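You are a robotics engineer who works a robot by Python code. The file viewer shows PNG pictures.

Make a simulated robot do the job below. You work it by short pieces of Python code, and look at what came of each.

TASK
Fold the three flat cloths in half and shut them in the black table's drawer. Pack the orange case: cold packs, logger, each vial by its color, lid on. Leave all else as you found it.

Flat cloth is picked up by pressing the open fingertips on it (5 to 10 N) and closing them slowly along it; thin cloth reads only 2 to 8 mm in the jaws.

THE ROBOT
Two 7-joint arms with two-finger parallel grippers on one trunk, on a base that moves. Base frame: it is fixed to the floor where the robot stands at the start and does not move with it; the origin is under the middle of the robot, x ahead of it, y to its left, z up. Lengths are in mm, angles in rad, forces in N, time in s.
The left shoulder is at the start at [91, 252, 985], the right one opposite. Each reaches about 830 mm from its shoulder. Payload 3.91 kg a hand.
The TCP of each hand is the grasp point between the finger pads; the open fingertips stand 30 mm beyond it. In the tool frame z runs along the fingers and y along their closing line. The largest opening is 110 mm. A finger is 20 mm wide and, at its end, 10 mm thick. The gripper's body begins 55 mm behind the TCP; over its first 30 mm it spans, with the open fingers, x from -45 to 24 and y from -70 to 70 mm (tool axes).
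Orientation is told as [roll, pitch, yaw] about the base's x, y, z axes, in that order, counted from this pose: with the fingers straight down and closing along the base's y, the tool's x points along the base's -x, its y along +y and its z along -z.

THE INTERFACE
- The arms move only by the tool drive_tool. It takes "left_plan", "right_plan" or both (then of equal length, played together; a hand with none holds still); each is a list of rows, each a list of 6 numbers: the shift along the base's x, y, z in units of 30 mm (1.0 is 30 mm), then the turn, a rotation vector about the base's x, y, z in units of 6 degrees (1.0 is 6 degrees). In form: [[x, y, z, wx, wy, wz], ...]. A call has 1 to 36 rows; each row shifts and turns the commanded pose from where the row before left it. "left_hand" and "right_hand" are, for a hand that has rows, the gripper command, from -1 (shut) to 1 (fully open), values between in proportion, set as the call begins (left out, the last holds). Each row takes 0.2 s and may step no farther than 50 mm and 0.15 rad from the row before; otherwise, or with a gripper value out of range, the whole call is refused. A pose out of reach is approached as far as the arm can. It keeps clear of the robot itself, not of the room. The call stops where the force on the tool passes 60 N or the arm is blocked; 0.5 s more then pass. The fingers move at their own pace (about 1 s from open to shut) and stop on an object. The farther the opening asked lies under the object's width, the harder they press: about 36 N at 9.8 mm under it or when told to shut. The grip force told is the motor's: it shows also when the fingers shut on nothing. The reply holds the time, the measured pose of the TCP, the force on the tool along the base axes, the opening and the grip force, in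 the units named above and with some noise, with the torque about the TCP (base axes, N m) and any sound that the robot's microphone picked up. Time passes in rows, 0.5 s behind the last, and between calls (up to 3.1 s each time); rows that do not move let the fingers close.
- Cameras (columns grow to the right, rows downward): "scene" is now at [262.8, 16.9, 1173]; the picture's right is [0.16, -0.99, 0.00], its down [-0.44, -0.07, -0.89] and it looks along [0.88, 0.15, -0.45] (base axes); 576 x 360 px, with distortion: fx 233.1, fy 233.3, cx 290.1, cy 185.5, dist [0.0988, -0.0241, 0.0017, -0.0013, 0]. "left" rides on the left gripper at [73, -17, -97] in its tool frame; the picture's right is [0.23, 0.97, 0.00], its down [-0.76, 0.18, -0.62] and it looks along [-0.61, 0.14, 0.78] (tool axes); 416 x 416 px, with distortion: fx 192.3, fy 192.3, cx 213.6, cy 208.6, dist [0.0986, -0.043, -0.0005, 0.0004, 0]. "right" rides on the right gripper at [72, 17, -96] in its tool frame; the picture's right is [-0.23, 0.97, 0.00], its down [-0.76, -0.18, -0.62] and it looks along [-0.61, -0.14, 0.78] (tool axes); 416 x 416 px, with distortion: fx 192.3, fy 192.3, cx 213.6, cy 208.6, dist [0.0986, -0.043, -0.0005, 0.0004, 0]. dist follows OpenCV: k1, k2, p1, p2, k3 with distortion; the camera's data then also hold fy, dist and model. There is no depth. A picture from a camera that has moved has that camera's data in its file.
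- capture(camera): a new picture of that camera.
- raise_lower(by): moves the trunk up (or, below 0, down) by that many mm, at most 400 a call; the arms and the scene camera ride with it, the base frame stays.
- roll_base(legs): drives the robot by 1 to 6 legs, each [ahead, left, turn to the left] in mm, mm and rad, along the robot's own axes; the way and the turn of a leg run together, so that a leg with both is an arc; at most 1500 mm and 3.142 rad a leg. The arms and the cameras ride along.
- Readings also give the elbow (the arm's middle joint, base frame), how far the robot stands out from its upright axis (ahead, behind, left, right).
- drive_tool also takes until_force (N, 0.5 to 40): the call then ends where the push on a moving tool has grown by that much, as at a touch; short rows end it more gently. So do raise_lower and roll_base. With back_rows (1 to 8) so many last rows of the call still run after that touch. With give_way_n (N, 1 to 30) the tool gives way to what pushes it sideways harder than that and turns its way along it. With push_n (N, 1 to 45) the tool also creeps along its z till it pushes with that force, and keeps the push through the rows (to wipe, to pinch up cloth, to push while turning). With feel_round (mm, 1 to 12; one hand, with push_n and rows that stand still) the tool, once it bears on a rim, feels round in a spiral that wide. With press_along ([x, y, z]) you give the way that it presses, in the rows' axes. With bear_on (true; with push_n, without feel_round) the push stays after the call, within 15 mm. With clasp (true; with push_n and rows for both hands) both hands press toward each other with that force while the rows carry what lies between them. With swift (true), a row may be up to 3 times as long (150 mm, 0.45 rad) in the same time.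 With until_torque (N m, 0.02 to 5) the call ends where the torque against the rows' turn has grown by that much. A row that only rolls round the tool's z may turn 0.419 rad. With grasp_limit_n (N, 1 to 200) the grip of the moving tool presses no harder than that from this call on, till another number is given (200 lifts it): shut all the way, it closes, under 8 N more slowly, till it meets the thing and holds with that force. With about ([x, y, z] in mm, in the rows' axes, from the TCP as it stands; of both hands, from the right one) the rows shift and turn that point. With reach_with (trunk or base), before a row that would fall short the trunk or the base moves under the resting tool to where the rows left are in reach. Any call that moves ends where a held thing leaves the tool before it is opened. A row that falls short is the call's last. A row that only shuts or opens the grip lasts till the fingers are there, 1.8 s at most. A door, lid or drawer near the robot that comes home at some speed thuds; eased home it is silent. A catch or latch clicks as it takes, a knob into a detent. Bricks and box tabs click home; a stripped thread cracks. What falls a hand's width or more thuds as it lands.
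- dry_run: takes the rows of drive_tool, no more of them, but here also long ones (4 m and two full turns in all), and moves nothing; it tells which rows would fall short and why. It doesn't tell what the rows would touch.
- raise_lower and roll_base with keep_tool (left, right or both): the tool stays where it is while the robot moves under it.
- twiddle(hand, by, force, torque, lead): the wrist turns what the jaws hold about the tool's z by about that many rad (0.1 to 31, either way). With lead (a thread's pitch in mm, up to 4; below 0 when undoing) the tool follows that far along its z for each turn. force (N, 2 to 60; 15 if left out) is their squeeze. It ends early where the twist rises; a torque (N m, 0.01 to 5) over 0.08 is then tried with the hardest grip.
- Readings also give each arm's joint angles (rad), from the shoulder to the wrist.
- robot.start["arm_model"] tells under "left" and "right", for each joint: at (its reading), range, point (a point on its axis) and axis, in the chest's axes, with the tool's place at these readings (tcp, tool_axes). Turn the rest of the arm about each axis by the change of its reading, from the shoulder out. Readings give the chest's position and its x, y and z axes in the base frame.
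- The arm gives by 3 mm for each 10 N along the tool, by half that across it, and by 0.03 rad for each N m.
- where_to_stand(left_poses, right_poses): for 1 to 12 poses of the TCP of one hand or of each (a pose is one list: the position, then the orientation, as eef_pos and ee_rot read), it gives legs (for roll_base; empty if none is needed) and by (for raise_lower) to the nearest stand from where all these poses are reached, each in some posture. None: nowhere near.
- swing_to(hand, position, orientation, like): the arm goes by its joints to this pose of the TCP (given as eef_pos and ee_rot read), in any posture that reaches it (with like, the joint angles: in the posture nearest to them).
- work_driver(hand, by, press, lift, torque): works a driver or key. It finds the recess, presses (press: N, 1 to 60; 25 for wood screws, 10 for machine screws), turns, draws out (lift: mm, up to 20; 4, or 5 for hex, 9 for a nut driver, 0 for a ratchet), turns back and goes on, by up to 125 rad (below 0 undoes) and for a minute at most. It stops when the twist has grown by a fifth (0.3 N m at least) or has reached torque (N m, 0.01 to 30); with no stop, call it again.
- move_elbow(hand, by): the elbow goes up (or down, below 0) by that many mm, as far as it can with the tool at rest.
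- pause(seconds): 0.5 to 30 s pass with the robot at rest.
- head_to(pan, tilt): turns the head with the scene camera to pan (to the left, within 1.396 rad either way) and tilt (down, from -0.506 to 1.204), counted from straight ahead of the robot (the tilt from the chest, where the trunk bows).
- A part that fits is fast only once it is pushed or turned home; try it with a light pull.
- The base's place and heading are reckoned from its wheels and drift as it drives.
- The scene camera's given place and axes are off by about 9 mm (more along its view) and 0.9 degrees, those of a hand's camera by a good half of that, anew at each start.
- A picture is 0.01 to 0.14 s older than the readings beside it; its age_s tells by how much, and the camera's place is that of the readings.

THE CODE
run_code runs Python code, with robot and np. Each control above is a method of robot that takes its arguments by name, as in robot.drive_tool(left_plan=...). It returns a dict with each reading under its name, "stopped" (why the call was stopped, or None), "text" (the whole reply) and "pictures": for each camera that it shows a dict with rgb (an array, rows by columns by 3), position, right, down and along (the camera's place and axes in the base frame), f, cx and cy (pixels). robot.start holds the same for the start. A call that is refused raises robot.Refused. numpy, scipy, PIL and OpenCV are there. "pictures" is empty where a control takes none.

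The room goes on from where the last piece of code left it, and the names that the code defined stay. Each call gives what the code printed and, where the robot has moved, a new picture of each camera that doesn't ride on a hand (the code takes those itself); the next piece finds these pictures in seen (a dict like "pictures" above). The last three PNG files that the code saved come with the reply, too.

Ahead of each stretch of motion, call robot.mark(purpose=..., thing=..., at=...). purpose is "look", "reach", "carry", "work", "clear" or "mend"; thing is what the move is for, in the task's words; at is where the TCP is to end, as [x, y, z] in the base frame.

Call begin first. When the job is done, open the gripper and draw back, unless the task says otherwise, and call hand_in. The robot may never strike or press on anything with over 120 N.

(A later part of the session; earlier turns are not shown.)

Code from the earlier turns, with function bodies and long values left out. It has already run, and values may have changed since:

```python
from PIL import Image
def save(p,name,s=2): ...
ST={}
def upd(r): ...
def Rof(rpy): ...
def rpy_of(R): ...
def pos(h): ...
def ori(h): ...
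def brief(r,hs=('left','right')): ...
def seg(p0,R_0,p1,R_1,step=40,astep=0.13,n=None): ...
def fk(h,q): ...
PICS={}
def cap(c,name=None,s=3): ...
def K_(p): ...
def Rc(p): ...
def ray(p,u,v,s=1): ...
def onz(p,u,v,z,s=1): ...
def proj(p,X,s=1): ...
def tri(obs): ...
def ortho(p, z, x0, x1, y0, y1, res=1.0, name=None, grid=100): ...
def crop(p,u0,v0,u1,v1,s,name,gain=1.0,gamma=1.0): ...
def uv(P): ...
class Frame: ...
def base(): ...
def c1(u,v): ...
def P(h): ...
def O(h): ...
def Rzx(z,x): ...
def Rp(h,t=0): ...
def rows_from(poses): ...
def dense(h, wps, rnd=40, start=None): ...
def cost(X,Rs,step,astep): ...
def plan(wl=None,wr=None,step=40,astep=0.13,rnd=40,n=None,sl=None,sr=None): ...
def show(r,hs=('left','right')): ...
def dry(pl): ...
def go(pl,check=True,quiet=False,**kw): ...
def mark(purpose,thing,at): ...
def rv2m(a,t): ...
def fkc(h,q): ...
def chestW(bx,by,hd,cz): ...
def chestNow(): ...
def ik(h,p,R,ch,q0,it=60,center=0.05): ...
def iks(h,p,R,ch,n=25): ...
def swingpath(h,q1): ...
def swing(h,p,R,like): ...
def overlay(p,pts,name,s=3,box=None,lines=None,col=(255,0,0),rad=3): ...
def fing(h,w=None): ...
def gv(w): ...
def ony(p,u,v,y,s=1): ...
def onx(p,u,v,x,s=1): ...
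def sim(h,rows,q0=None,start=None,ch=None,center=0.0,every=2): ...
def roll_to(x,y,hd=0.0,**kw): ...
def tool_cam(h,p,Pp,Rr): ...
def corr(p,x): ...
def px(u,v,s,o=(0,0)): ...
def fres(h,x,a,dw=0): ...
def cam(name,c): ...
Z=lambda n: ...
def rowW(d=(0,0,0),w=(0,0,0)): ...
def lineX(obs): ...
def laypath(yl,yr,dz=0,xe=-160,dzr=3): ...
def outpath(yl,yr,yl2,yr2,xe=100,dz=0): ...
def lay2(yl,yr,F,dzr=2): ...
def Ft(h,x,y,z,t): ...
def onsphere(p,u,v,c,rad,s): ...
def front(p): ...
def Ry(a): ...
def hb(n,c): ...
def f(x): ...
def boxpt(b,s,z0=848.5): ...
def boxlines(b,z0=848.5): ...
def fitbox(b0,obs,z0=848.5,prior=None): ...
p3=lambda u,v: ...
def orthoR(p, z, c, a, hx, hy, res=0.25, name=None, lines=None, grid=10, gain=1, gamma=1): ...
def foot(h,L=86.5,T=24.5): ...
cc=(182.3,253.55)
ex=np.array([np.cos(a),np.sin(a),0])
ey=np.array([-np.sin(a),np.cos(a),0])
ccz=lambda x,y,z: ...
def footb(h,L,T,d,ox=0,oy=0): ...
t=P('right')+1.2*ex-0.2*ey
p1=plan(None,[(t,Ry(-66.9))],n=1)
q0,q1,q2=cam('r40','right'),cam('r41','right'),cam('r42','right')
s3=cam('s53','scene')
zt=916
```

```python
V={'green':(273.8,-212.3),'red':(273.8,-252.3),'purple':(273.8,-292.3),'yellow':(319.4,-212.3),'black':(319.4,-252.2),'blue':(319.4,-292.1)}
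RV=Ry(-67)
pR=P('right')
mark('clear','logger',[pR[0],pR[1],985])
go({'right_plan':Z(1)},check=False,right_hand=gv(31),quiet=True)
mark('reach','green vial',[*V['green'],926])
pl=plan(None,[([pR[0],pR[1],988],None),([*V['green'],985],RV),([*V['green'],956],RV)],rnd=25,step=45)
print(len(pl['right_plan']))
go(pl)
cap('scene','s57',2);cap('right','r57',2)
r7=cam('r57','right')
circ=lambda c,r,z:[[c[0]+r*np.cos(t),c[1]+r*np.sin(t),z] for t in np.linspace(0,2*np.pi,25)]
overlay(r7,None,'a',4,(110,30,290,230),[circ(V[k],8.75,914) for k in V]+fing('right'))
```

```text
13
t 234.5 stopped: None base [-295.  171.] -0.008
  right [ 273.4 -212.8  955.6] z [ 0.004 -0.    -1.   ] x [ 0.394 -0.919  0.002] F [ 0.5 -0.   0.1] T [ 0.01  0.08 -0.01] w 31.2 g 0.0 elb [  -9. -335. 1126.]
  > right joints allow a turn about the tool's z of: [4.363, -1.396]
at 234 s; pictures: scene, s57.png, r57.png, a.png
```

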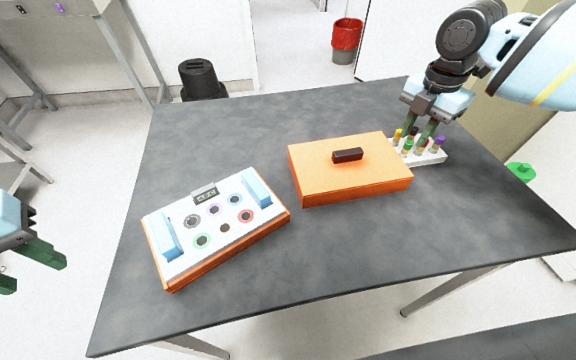

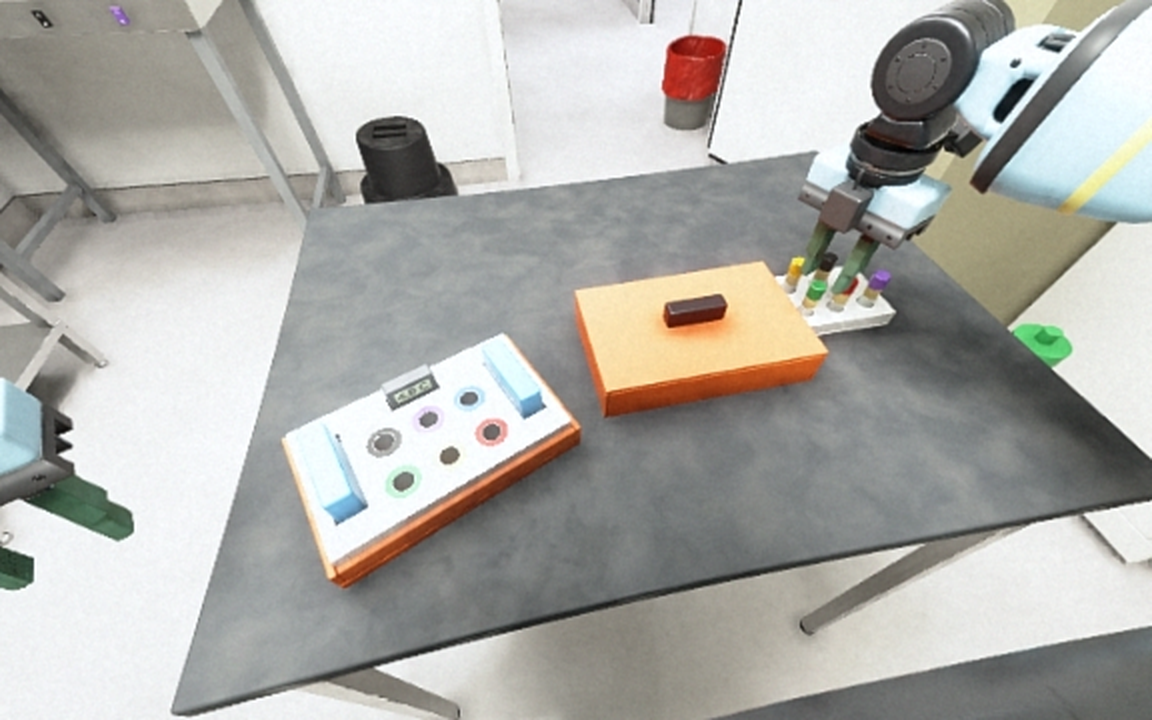

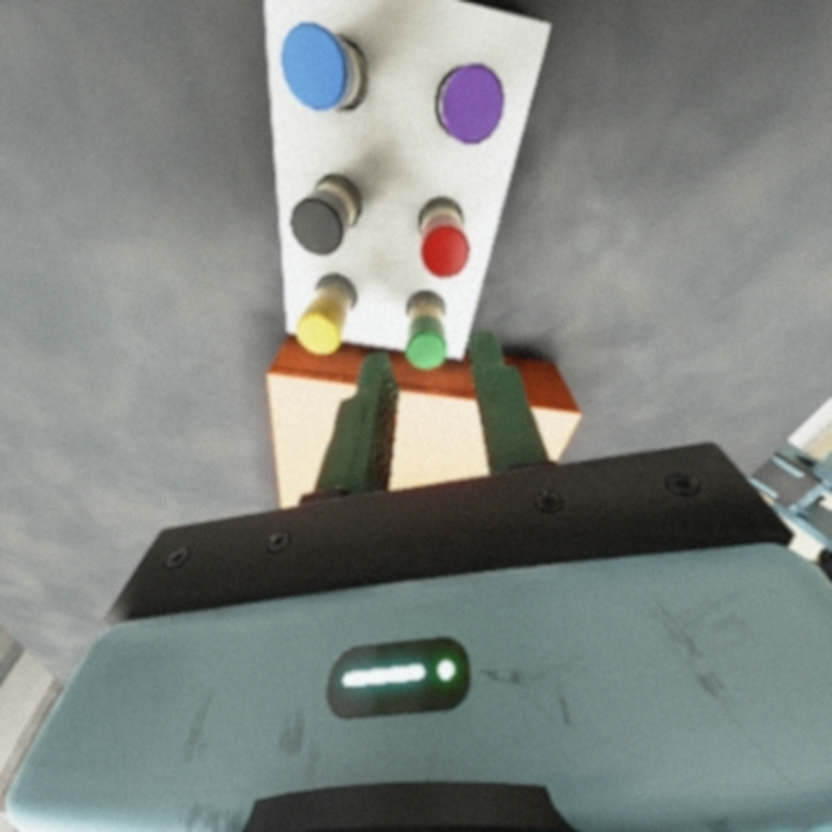

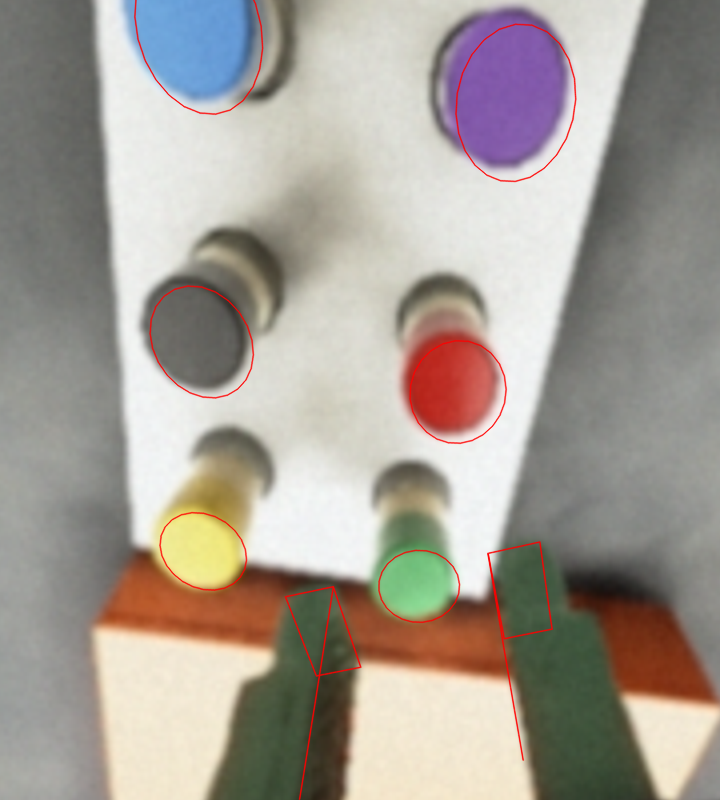

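```python
orthoR(r7,914,(296,-252),0,(-45,45),(-65,65),0.125,'a',[circ(V[k],8.75,914) for k in V],grid=5)
print(tri([(r7,426,351,2),(q1,79,410,2)]),tri([(r7,445,251,2),(q1,124,369,2)]),tri([(r7,472,103,2),(q1,174,319,2)]),tri([(r7,315,66,2),(q1,52,222,2)]))
```

```text
(array([ 274.626, -213.247,  914.508]), [0.7, 0.7]) (array([ 274.44 , -254.136,  915.577]), [1.2, 1.2]) (array([ 274.912, -293.953,  915.634]), [1.1, 1.1]) (array([ 319.521, -293.819,  915.839]), [0.6, 0.6])
at 234 s; pictures: a.png
```

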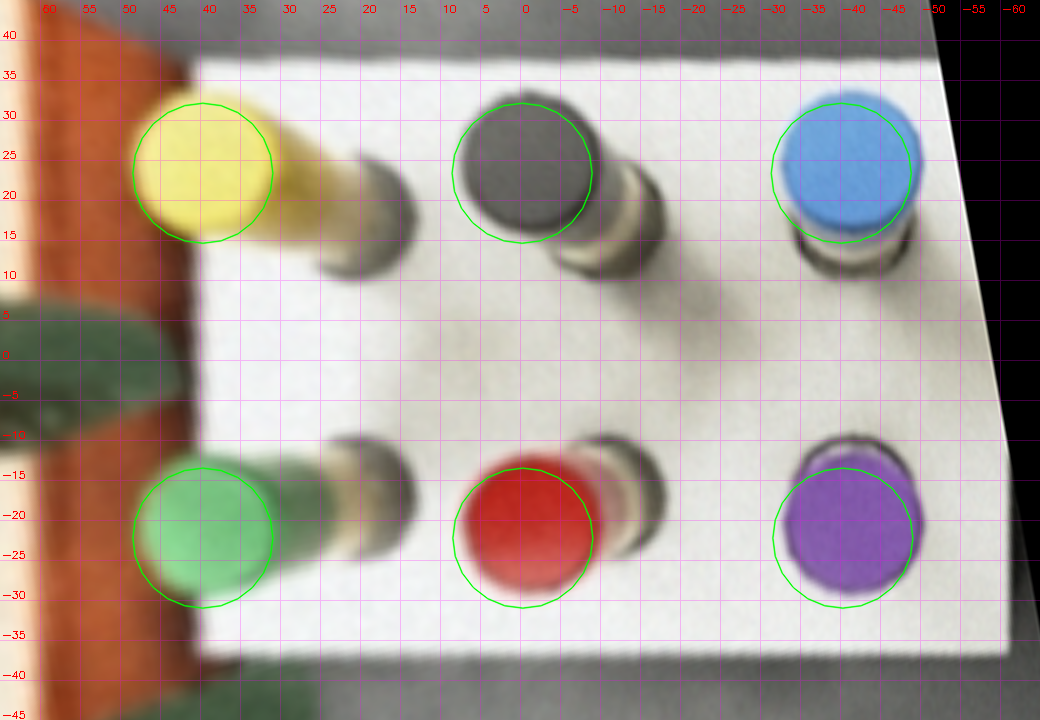

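```python
V={'green':(275.4,-213.3),'red':(275.5,-253.5),'purple':(275.5,-293.6),'yellow':(320.4,-213.2),'black':(320.4,-253.3),'blue':(320.4,-293.5)}
t=[*V['green'],927]
go(plan(None,[(t,RV)],step=15),quiet=True)
go({'right_plan':Z(1)},check=False,right_hand=-1,grasp_limit_n=14)
cap('right','r58',2)
r8=cam('r58','right')
overlay(r8,None,'a',8,(175,130,260,240),[circ(V[k],8.75,915.3) for k in V]+fing('right'))
```

```text
t 236.5 stopped: None base [-295.  171.] -0.008
  right [ 275.8 -212.8  927.5] z [-0.005 -0.    -1.   ] x [ 0.385 -0.923 -0.002] F [ 0.5 -0.2  0.2] T [0.02 0.06 0.  ] w 16.2 g 12.9 elb [  -8. -333. 1114.]
  > right joints allow a turn about the tool's z of: [4.363, -1.396]
at 237 s; pictures: scene, r58.png, a.png
```

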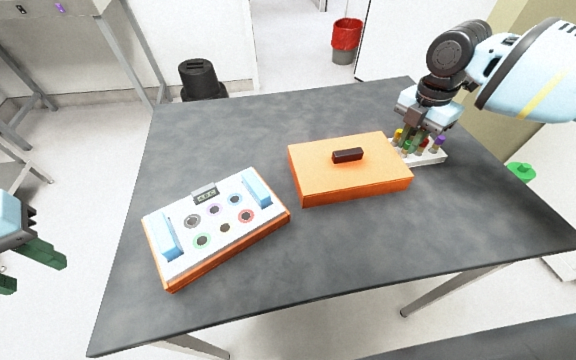

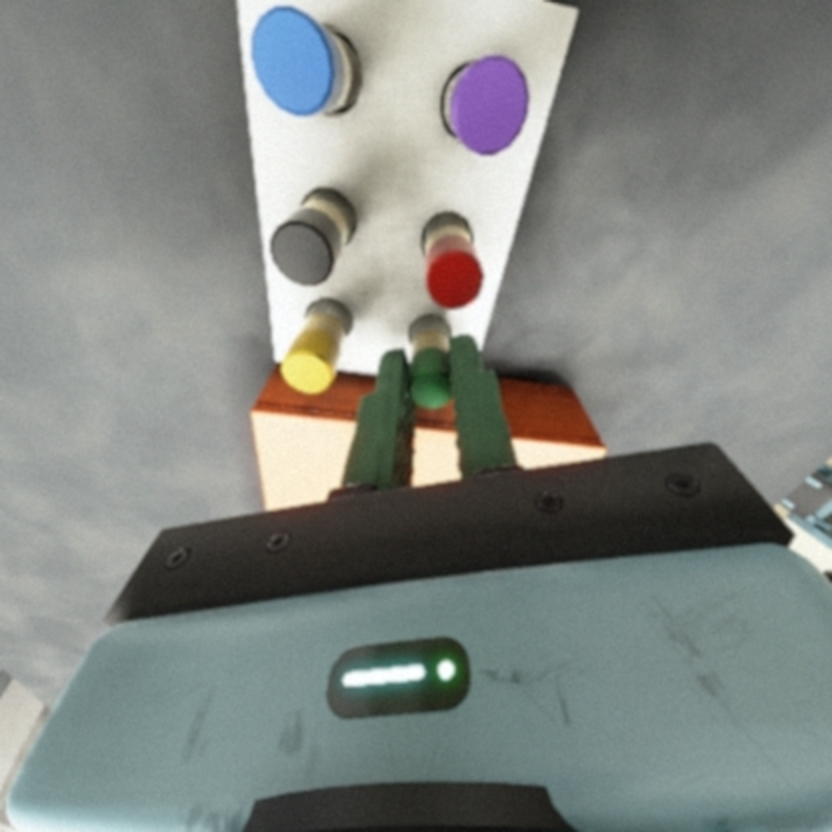

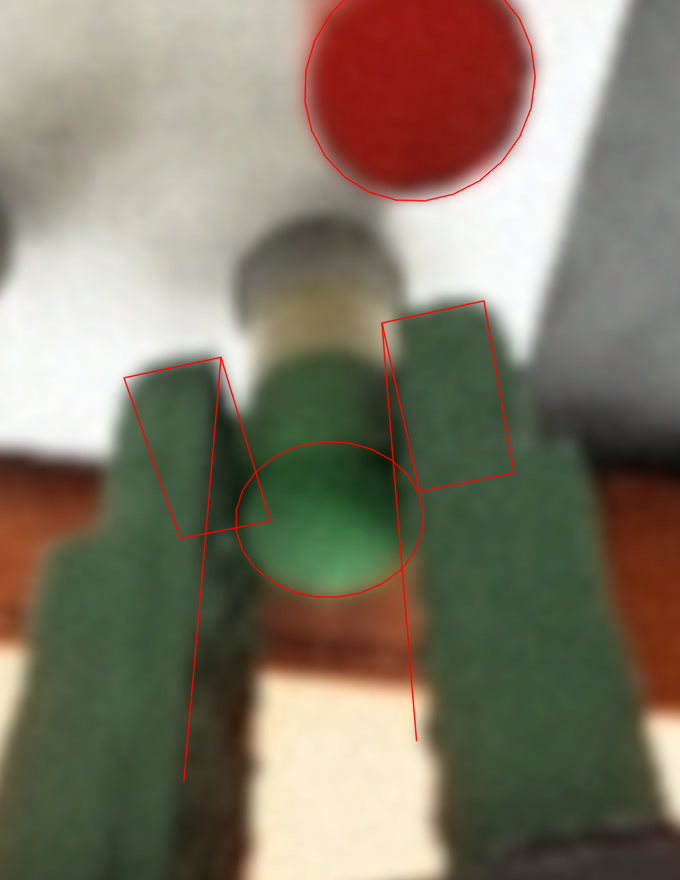

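```python
HO={'black':(12.0,38.2),'purple':(12.4,-6.7),'blue':(12.9,-51.4),'green':(-38.0,37.4),'yellow':(-37.5,-7.4),'red':(-36.9,-52.0)}
def carry(k,zh=982,d=(0,0)):
    t=ccz(HO[k][0]+d[0],HO[k][1]+d[1],zh); pR=P('right')
    mark('carry',k+' vial',[t[0],t[1],938])
    pl=plan(None,[([pR[0],pR[1],1020],None),([t[0],t[1],1018],RV),(t,RV)],rnd=32,step=45)
    print(len(pl['right_plan'])); return go(pl)
carry('green')
cap('scene','s59',2);cap('left','l59',2);cap('right','r59',2)
```

```text
14
t 239.8 stopped: None base [-295.  171.] -0.008
  right [132.1 273.4 981.5] z [-0.001  0.004 -1.   ] x [ 0.391 -0.92  -0.004] F [0.2 0.1 0.1] T [-0.01  0.02 -0.01] w 16.2 g 12.2 elb [ 103.  -33. 1146.]
  > right joints allow a turn about the tool's z of: [3.316, -2.443]
at 240 s; pictures: scene, s59.png, l59.png, r59.png
```

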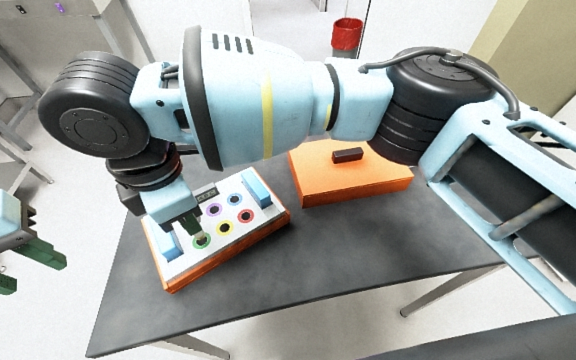

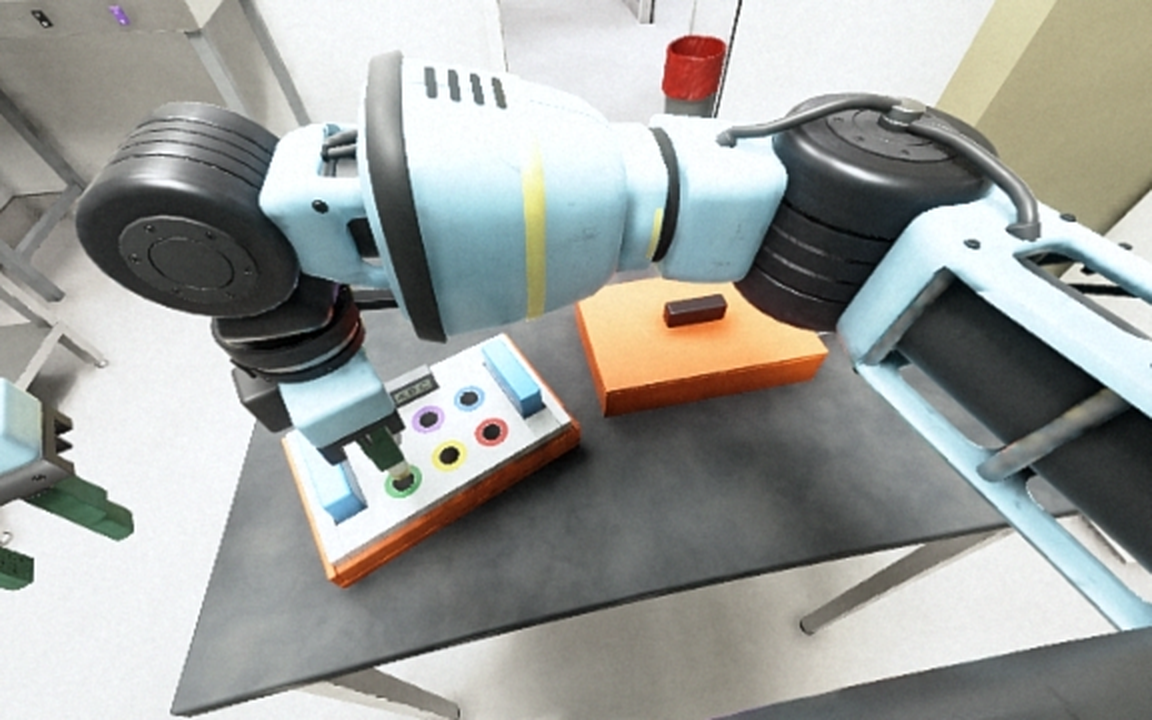

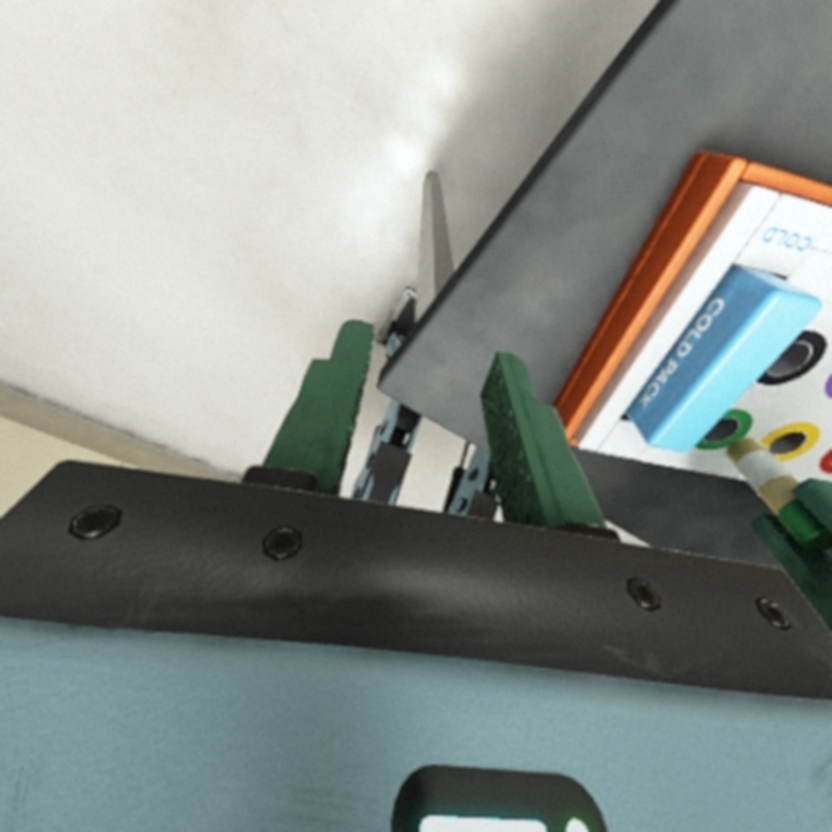

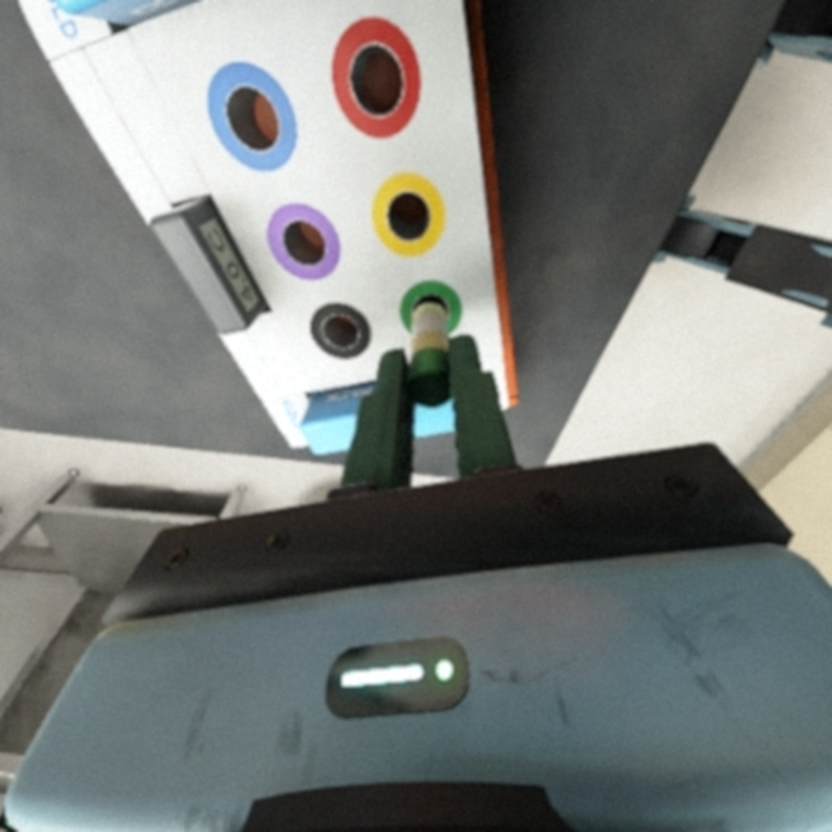

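```python
r9=cam('r59','right')
tip=lambda d: P('right')+O('right')[:,2]*d
orthoR(r9,895.5,cc,22.4,(-70,45),(-75,75),0.15,'a',[circ(ccz(*HO[k],0),9.25,0) for k in HO]+[circ(tip(73),7.5,0)],grid=5)
overlay(r9,None,'b',12,(190,130,240,210),[circ(tip(73),7.5,tip(73)[2]),circ(tip(12.2),8.6,tip(12.2)[2])])
crop(cam('l59','left'),340,190,416,290,8,'c')
```

```text
at 240 s; pictures: a.png, b.png, c.png
```

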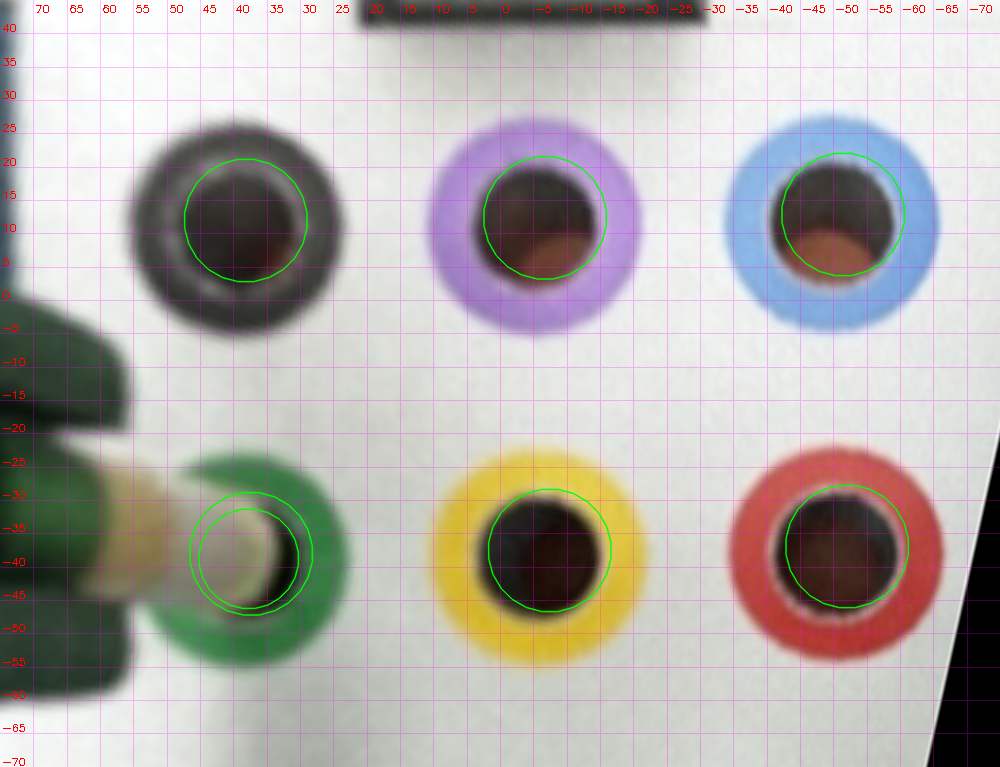

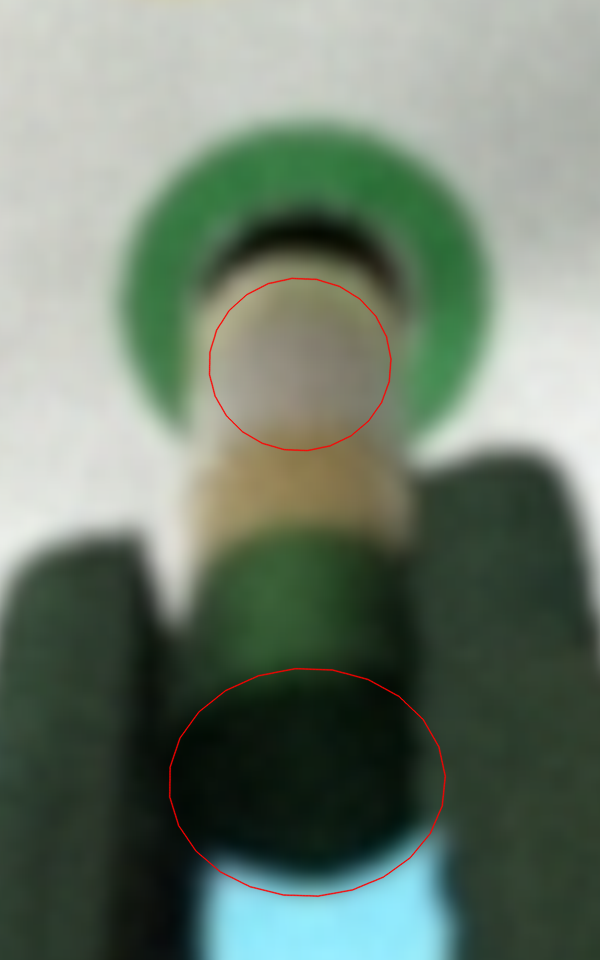

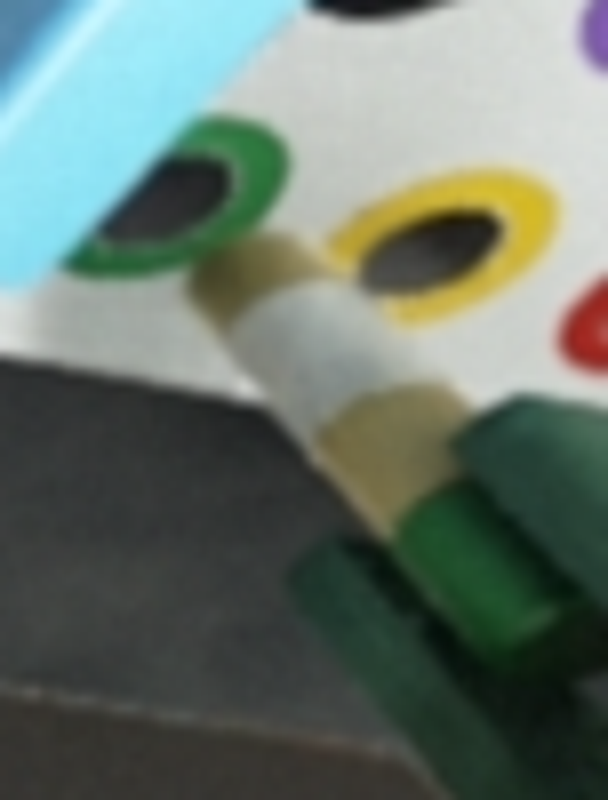

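```python
def three(k,n,half=28,res=0.14,cams=('right','left','scene')):
    ims=[]
    for c in cams:
        p=cam(c[0]+n,c); z={'right':895.5,'left':893,'scene':894}[c]; dy={'right':0,'left':7,'scene':7}[c]
        cen=ccz(HO[k][0],HO[k][1]+dy,z)
        orthoR(p,z,cen,22.4,(-half,half),(-half,half),res,'t',grid=5)
        ims.append(np.array(Image.open('t.png')))
        o=np.array(p['position']); d=(cen-o)/(o[2]-z); print(c,'slope',round(d@ex,3),round(d@ey,3),'height',round(o[2]-z))
    Image.fromarray(np.hstack(ims)).save('a.png')
three('green','59')
```

```text
right slope 0.089 0.418 height 192
left slope -0.587 -1.139 height 184
scene slope 0.638 0.07 height 404
at 240 s; pictures: t.png, a.png
```

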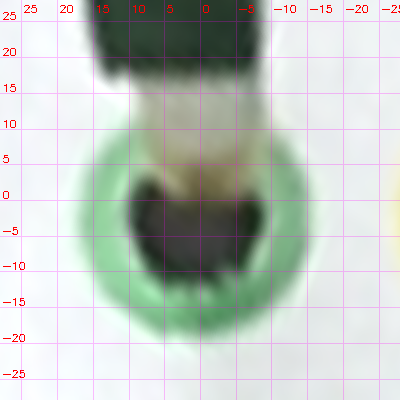

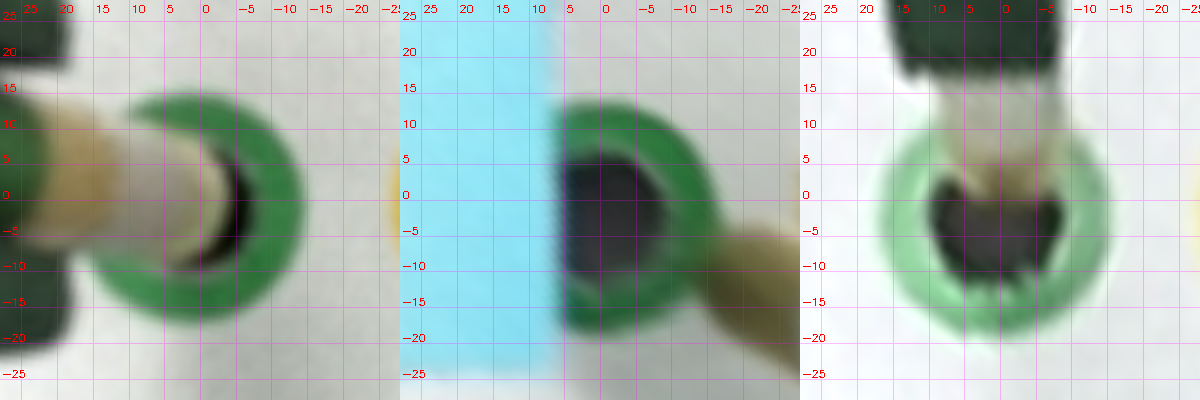

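```python
def insert(k,dx,dy,zend=927):
    t=P('right')+dx*ex+dy*ey; t[2]-=4
    mark('carry',k+' vial',[t[0],t[1],933])
    p1=plan(None,[(t,RV)],n=1); n=int(np.ceil((t[2]-zend)/9))
    return go({'right_plan':p1['right_plan']+[rowW([0,0,-(t[2]-zend)/n],[0,0,0])]*n},until_force=3)
insert('green',-0.2,2.4)
cap('left','l60',2);cap('right','r60',2)
print((P('right')-ccz(0,0,0))@ex,(P('right')-ccz(0,0,0))@ey)
```

```text
t 242.6 stopped: stopped in row 7 (right hand): the force on the tool changed by as much as was asked; the commanded pose now lies on the row's line, as far along as the tool got base [-295.  171.] -0.008
  right [131.2 275.7 934.2] z [ 0.009  0.002 -1.   ] x [ 0.391 -0.92   0.002] F [ 0.6 -0.1  0.6] T [ 0.05  0.02 -0.01] w 16.2 g 12.2 elb [ 102.  -32. 1119.]
  > right joints allow a turn about the tool's z of: [3.491, -2.618]
  > stopped in row 7 (right hand): the force on the tool changed by as much as was asked; the commanded pose now lies on the row's line, as far along as the tool got
-38.788310821623426 39.90286737974147
at 243 s; pictures: scene, l60.png, r60.png
```

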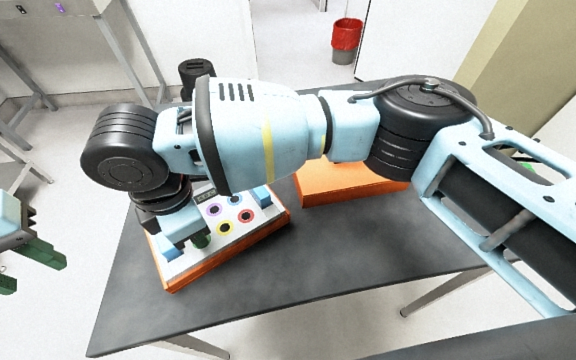

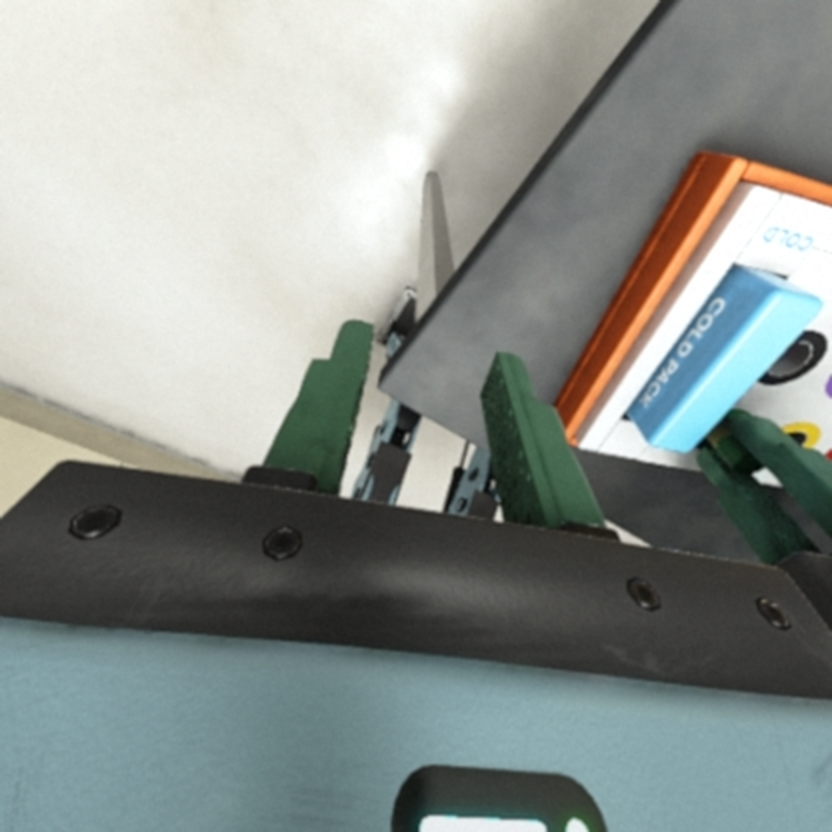

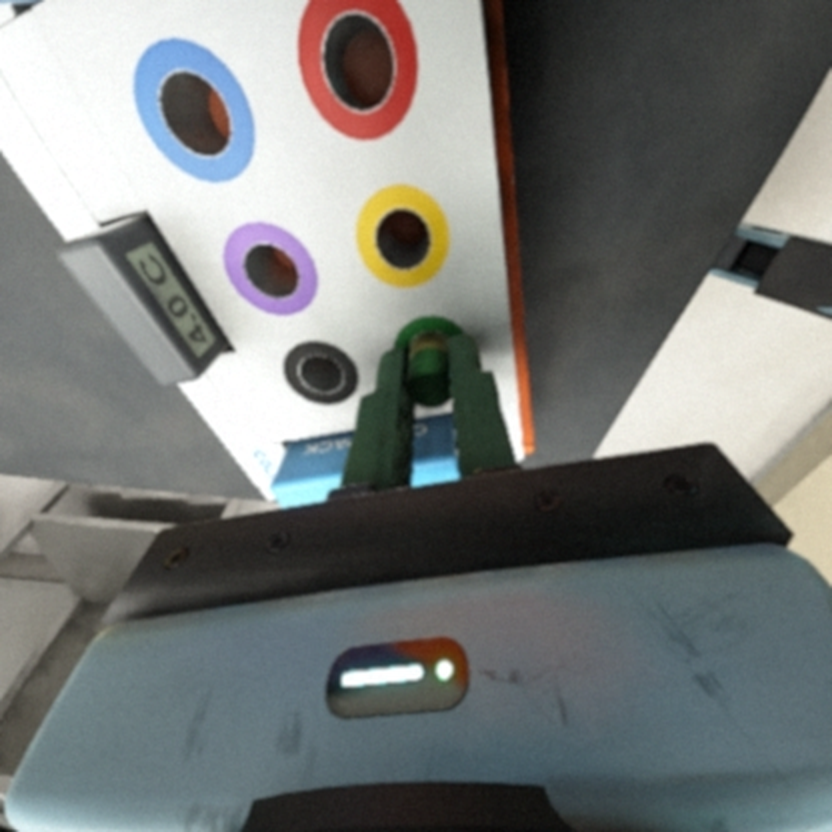

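```python
def fetch(prev,k):
    pR=P('right')
    mark('clear',prev+' vial',[pR[0],pR[1],985])
    go({'right_plan':Z(1)},check=False,right_hand=gv(31),quiet=True)
    mark('reach',k+' vial',[*V[k],927])
    pl=plan(None,[([pR[0],pR[1],992],None),([*V[k],992],RV),([*V[k],963],RV)],rnd=25,step=45)
    pl['right_plan']+=[rowW([0,0,-d],[0,0,0]) for d in(10,13,13)]
    go(pl,quiet=True); print('at',P('right').round(1),np.round(ST['right_force'],1) if 'right_force' in ST else '')
    return go({'right_plan':Z(1)},check=False,right_hand=-1,grasp_limit_n=14)
fetch('green','black')
cap('right','r61',2)
```

```text
at [ 321.3 -253.7  927.3] 
t 248.5 stopped: None base [-295.  171.] -0.008
  right [ 321.3 -253.7  926.9] z [-0.005 -0.002 -1.   ] x [ 0.392 -0.92   0.   ] F [ 0.1 -0.3  0.3] T [ 0.04  0.01 -0.01] w 16.2 g 12.3 elb [  19. -308. 1117.]
  > right joints allow a turn about the tool's z of: [4.712, -1.222]
at 249 s; pictures: scene, r61.png
```

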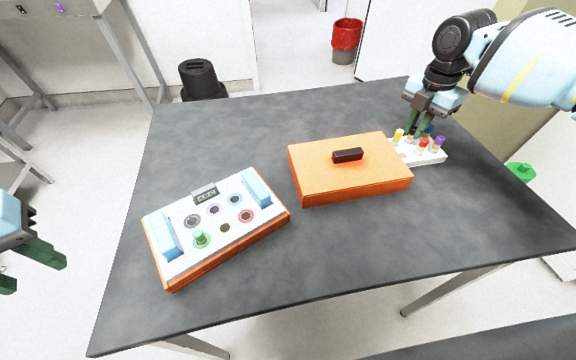

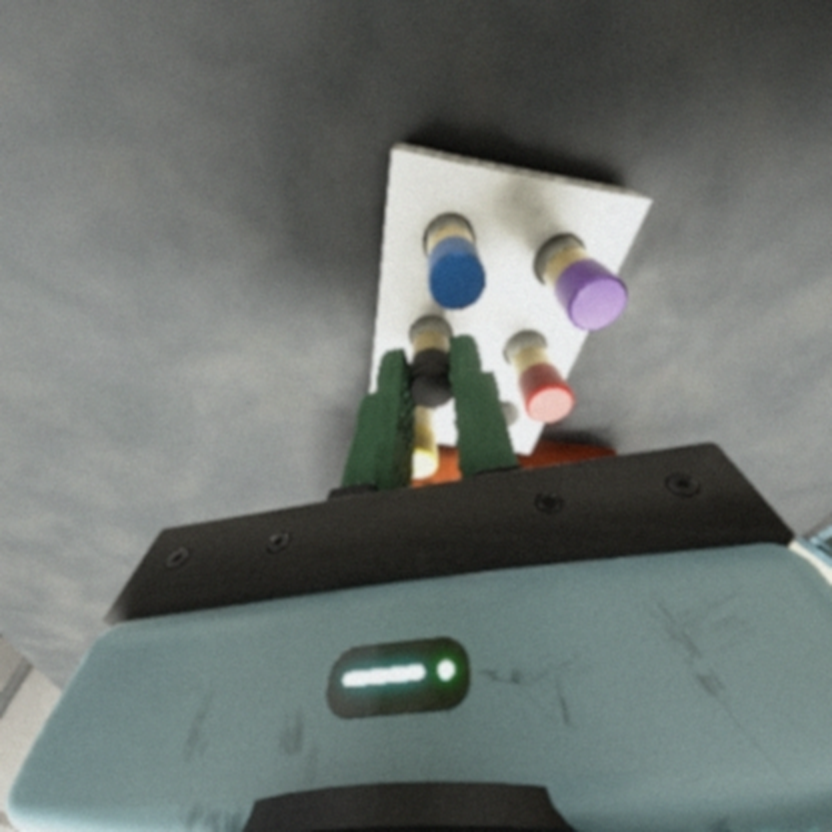

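```python
HO={'black':(11.4,40.2),'purple':(11.8,-4.6),'blue':(12.2,-49.3),'green':(-39.0,40.0),'yellow':(-38.4,-4.8),'red':(-37.8,-49.4)}
carry('black',977)
cap('scene','s62',2);cap('left','l62',2);cap('right','r62',2)
three('black','62')
```

```text
16
t 252.2 stopped: None base [-295.  171.] -0.008
  right [176.7 295.4 976.6] z [-0.002 -0.001 -1.   ] x [ 0.391 -0.92   0.   ] F [ 0.5 -0.3 -0.1] T [ 0.06  0.07 -0.01] w 16.2 g 12.6 elb [  96.   -2. 1144.]
  > right joints allow a turn about the tool's z of: [3.491, -2.443]
right slope 0.088 0.422 height 188
left slope -0.317 -1.123 height 184
scene slope 0.761 0.078 height 403
at 252 s; pictures: scene, r62.png, t.png, a.png
```

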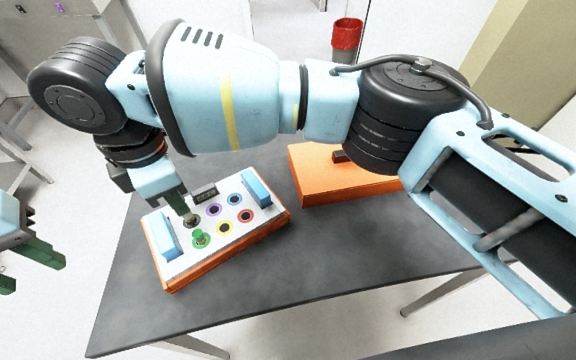

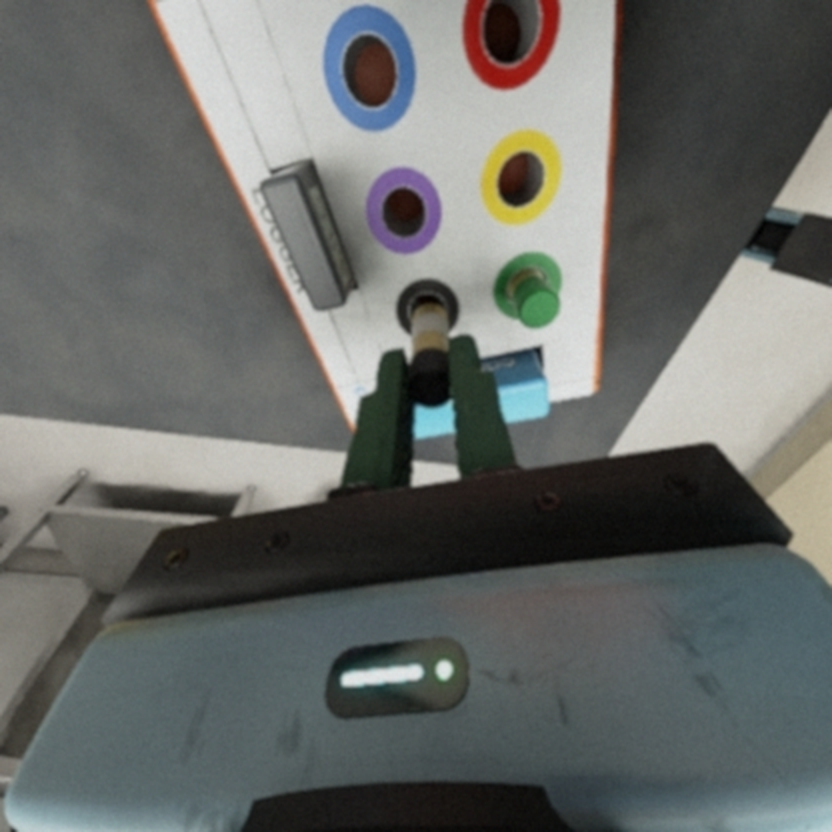

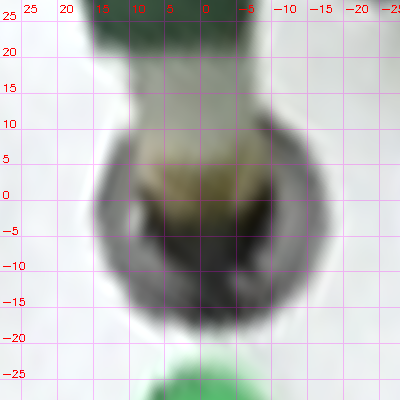

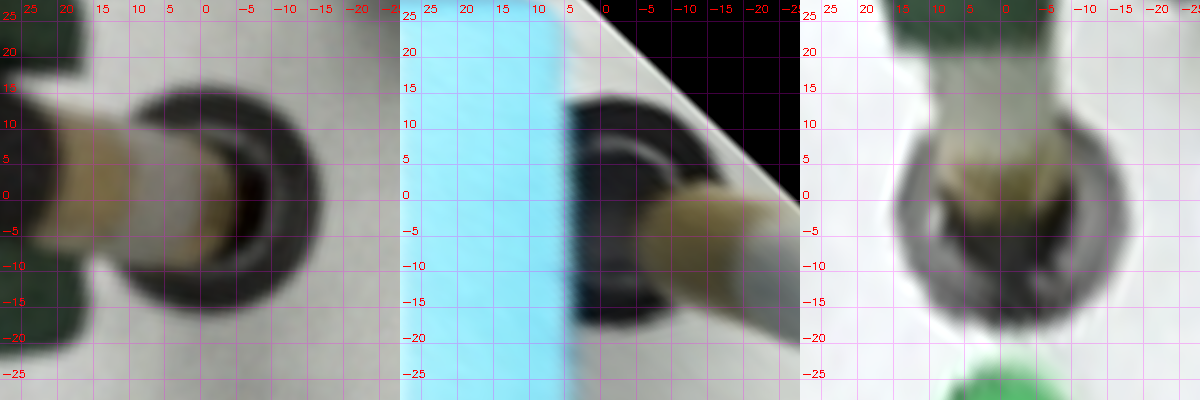

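```python
cf=lambda: np.round([(P('right')-ccz(0,0,0))@ex,(P('right')-ccz(0,0,0))@ey,P('right')[2]],1)
print(cf())
r=insert('black',1.0,-0.4); print(cf())
cap('right','r63',2)
```

```text
[ 10.8  40.8 976.6]
t 254.8 stopped: stopped in row 7 (right hand): the force on the tool changed by as much as was asked; the commanded pose now lies on the row's line, as far along as the tool got base [-295.  171.] -0.008
  right [178.2 295.3 934.4] z [-0.001 -0.003 -1.   ] x [ 0.391 -0.92   0.002] F [0.6 0.2 0.4] T [ 0.02  0.03 -0.01] w 16.2 g 12.3 elb [  97.   -2. 1119.]
  > right joints allow a turn about the tool's z of: [3.491, -2.443]
  > stopped in row 7 (right hand): the force on the tool changed by as much as was asked; the commanded pose now lies on the row's line, as far along as the tool got
[ 12.1  40.1 934.4]
at 255 s; pictures: scene, r63.png
```

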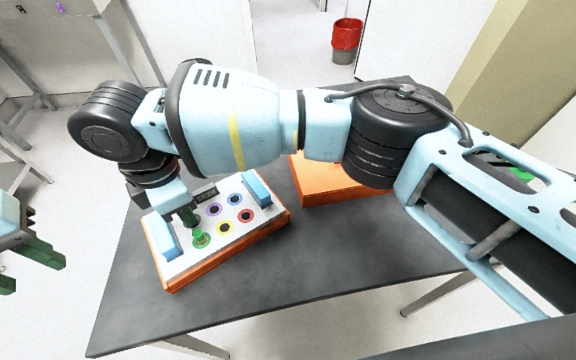

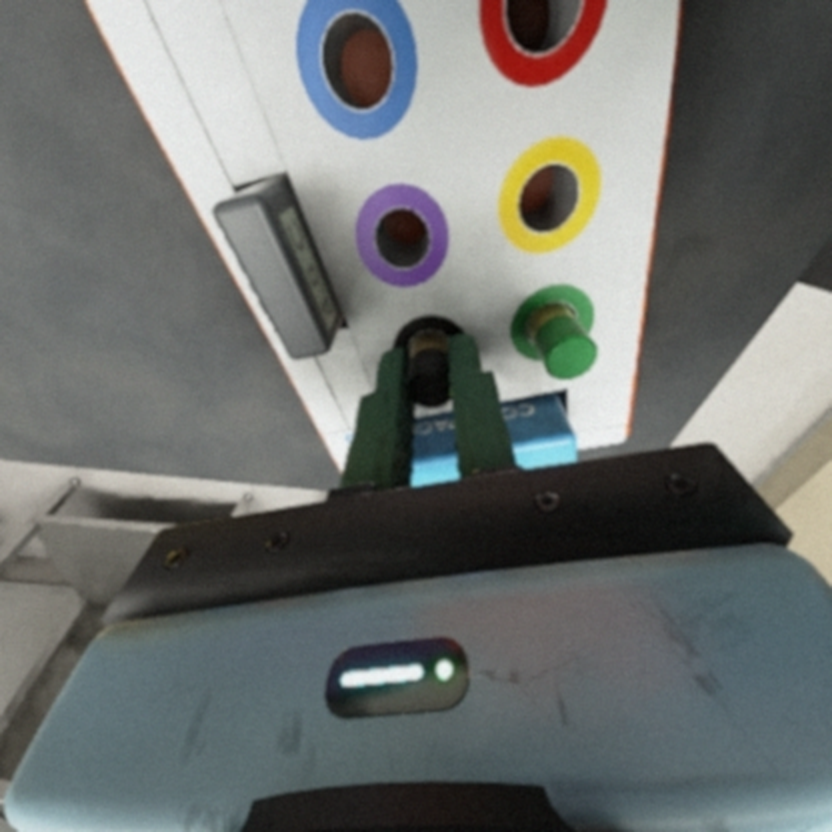

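```python
def fetch(prev,k):
    pR=P('right')
    mark('clear',prev+' vial',[pR[0],pR[1],985])
    go({'right_plan':Z(1)},check=False,right_hand=gv(28),quiet=True)
    mark('reach',k+' vial',[*V[k],927])
    pl=plan(None,[([pR[0],pR[1],992],None),([*V[k],992],RV),([*V[k],963],RV)],rnd=25,step=45)
    pl['right_plan']+=[rowW([0,0,-d],[0,0,0]) for d in(10,13,13)]
    r=go(pl,quiet=True); print('at',P('right').round(1),r['stopped'])
    assert r['stopped'] is None and np.linalg.norm(P('right')-[*V[k],927])<3
    r=go({'right_plan':Z(1)},check=False,right_hand=-1,grasp_limit_n=14)
    assert 14.5<ST['right_width']<18
    return r
HO.update(purple=(12.2,-4.8),blue=(12.6,-49.5),yellow=(-38.2,-4.9))
fetch('black','yellow')
cap('right','r64',2)
carry('yellow',977);print(cf())
cap('scene','s65',2);cap('left','l65',2);cap('right','r65',2)
three('yellow','65')
```

```text
at [ 320.5 -213.5  926.2] None
t 260.7 stopped: None base [-295.  171.] -0.008
  right [ 320.3 -213.5  927.5] z [ 0.002  0.001 -1.   ] x [ 0.391 -0.92   0.   ] F [0.5 0.1 0.1] T [-0.    0.07  0.  ] w 16.4 g 11.8 elb [  24. -301. 1113.]
  > right joints allow a turn about the tool's z of: [4.538, -1.396]
14
t 263.9 stopped: None base [-295.  171.] -0.008
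  right [148.7 234.7 976. ] z [-0.005  0.003 -1.   ] x [ 0.39  -0.921 -0.005] F [ 0.6 -0.1 -0.1] T [0.03 0.07 0.  ] w 16.2 g 11.4 elb [ 106.  -70. 1142.]
  > right joints allow a turn about the tool's z of: [3.491, -2.443]
[-38.3  -4.6 976. ]
right slope 0.086 0.428 height 187
left slope -0.588 -1.368 height 184
scene slope 0.638 -0.033 height 403
at 264 s; pictures: scene, r65.png, t.png, a.png
```

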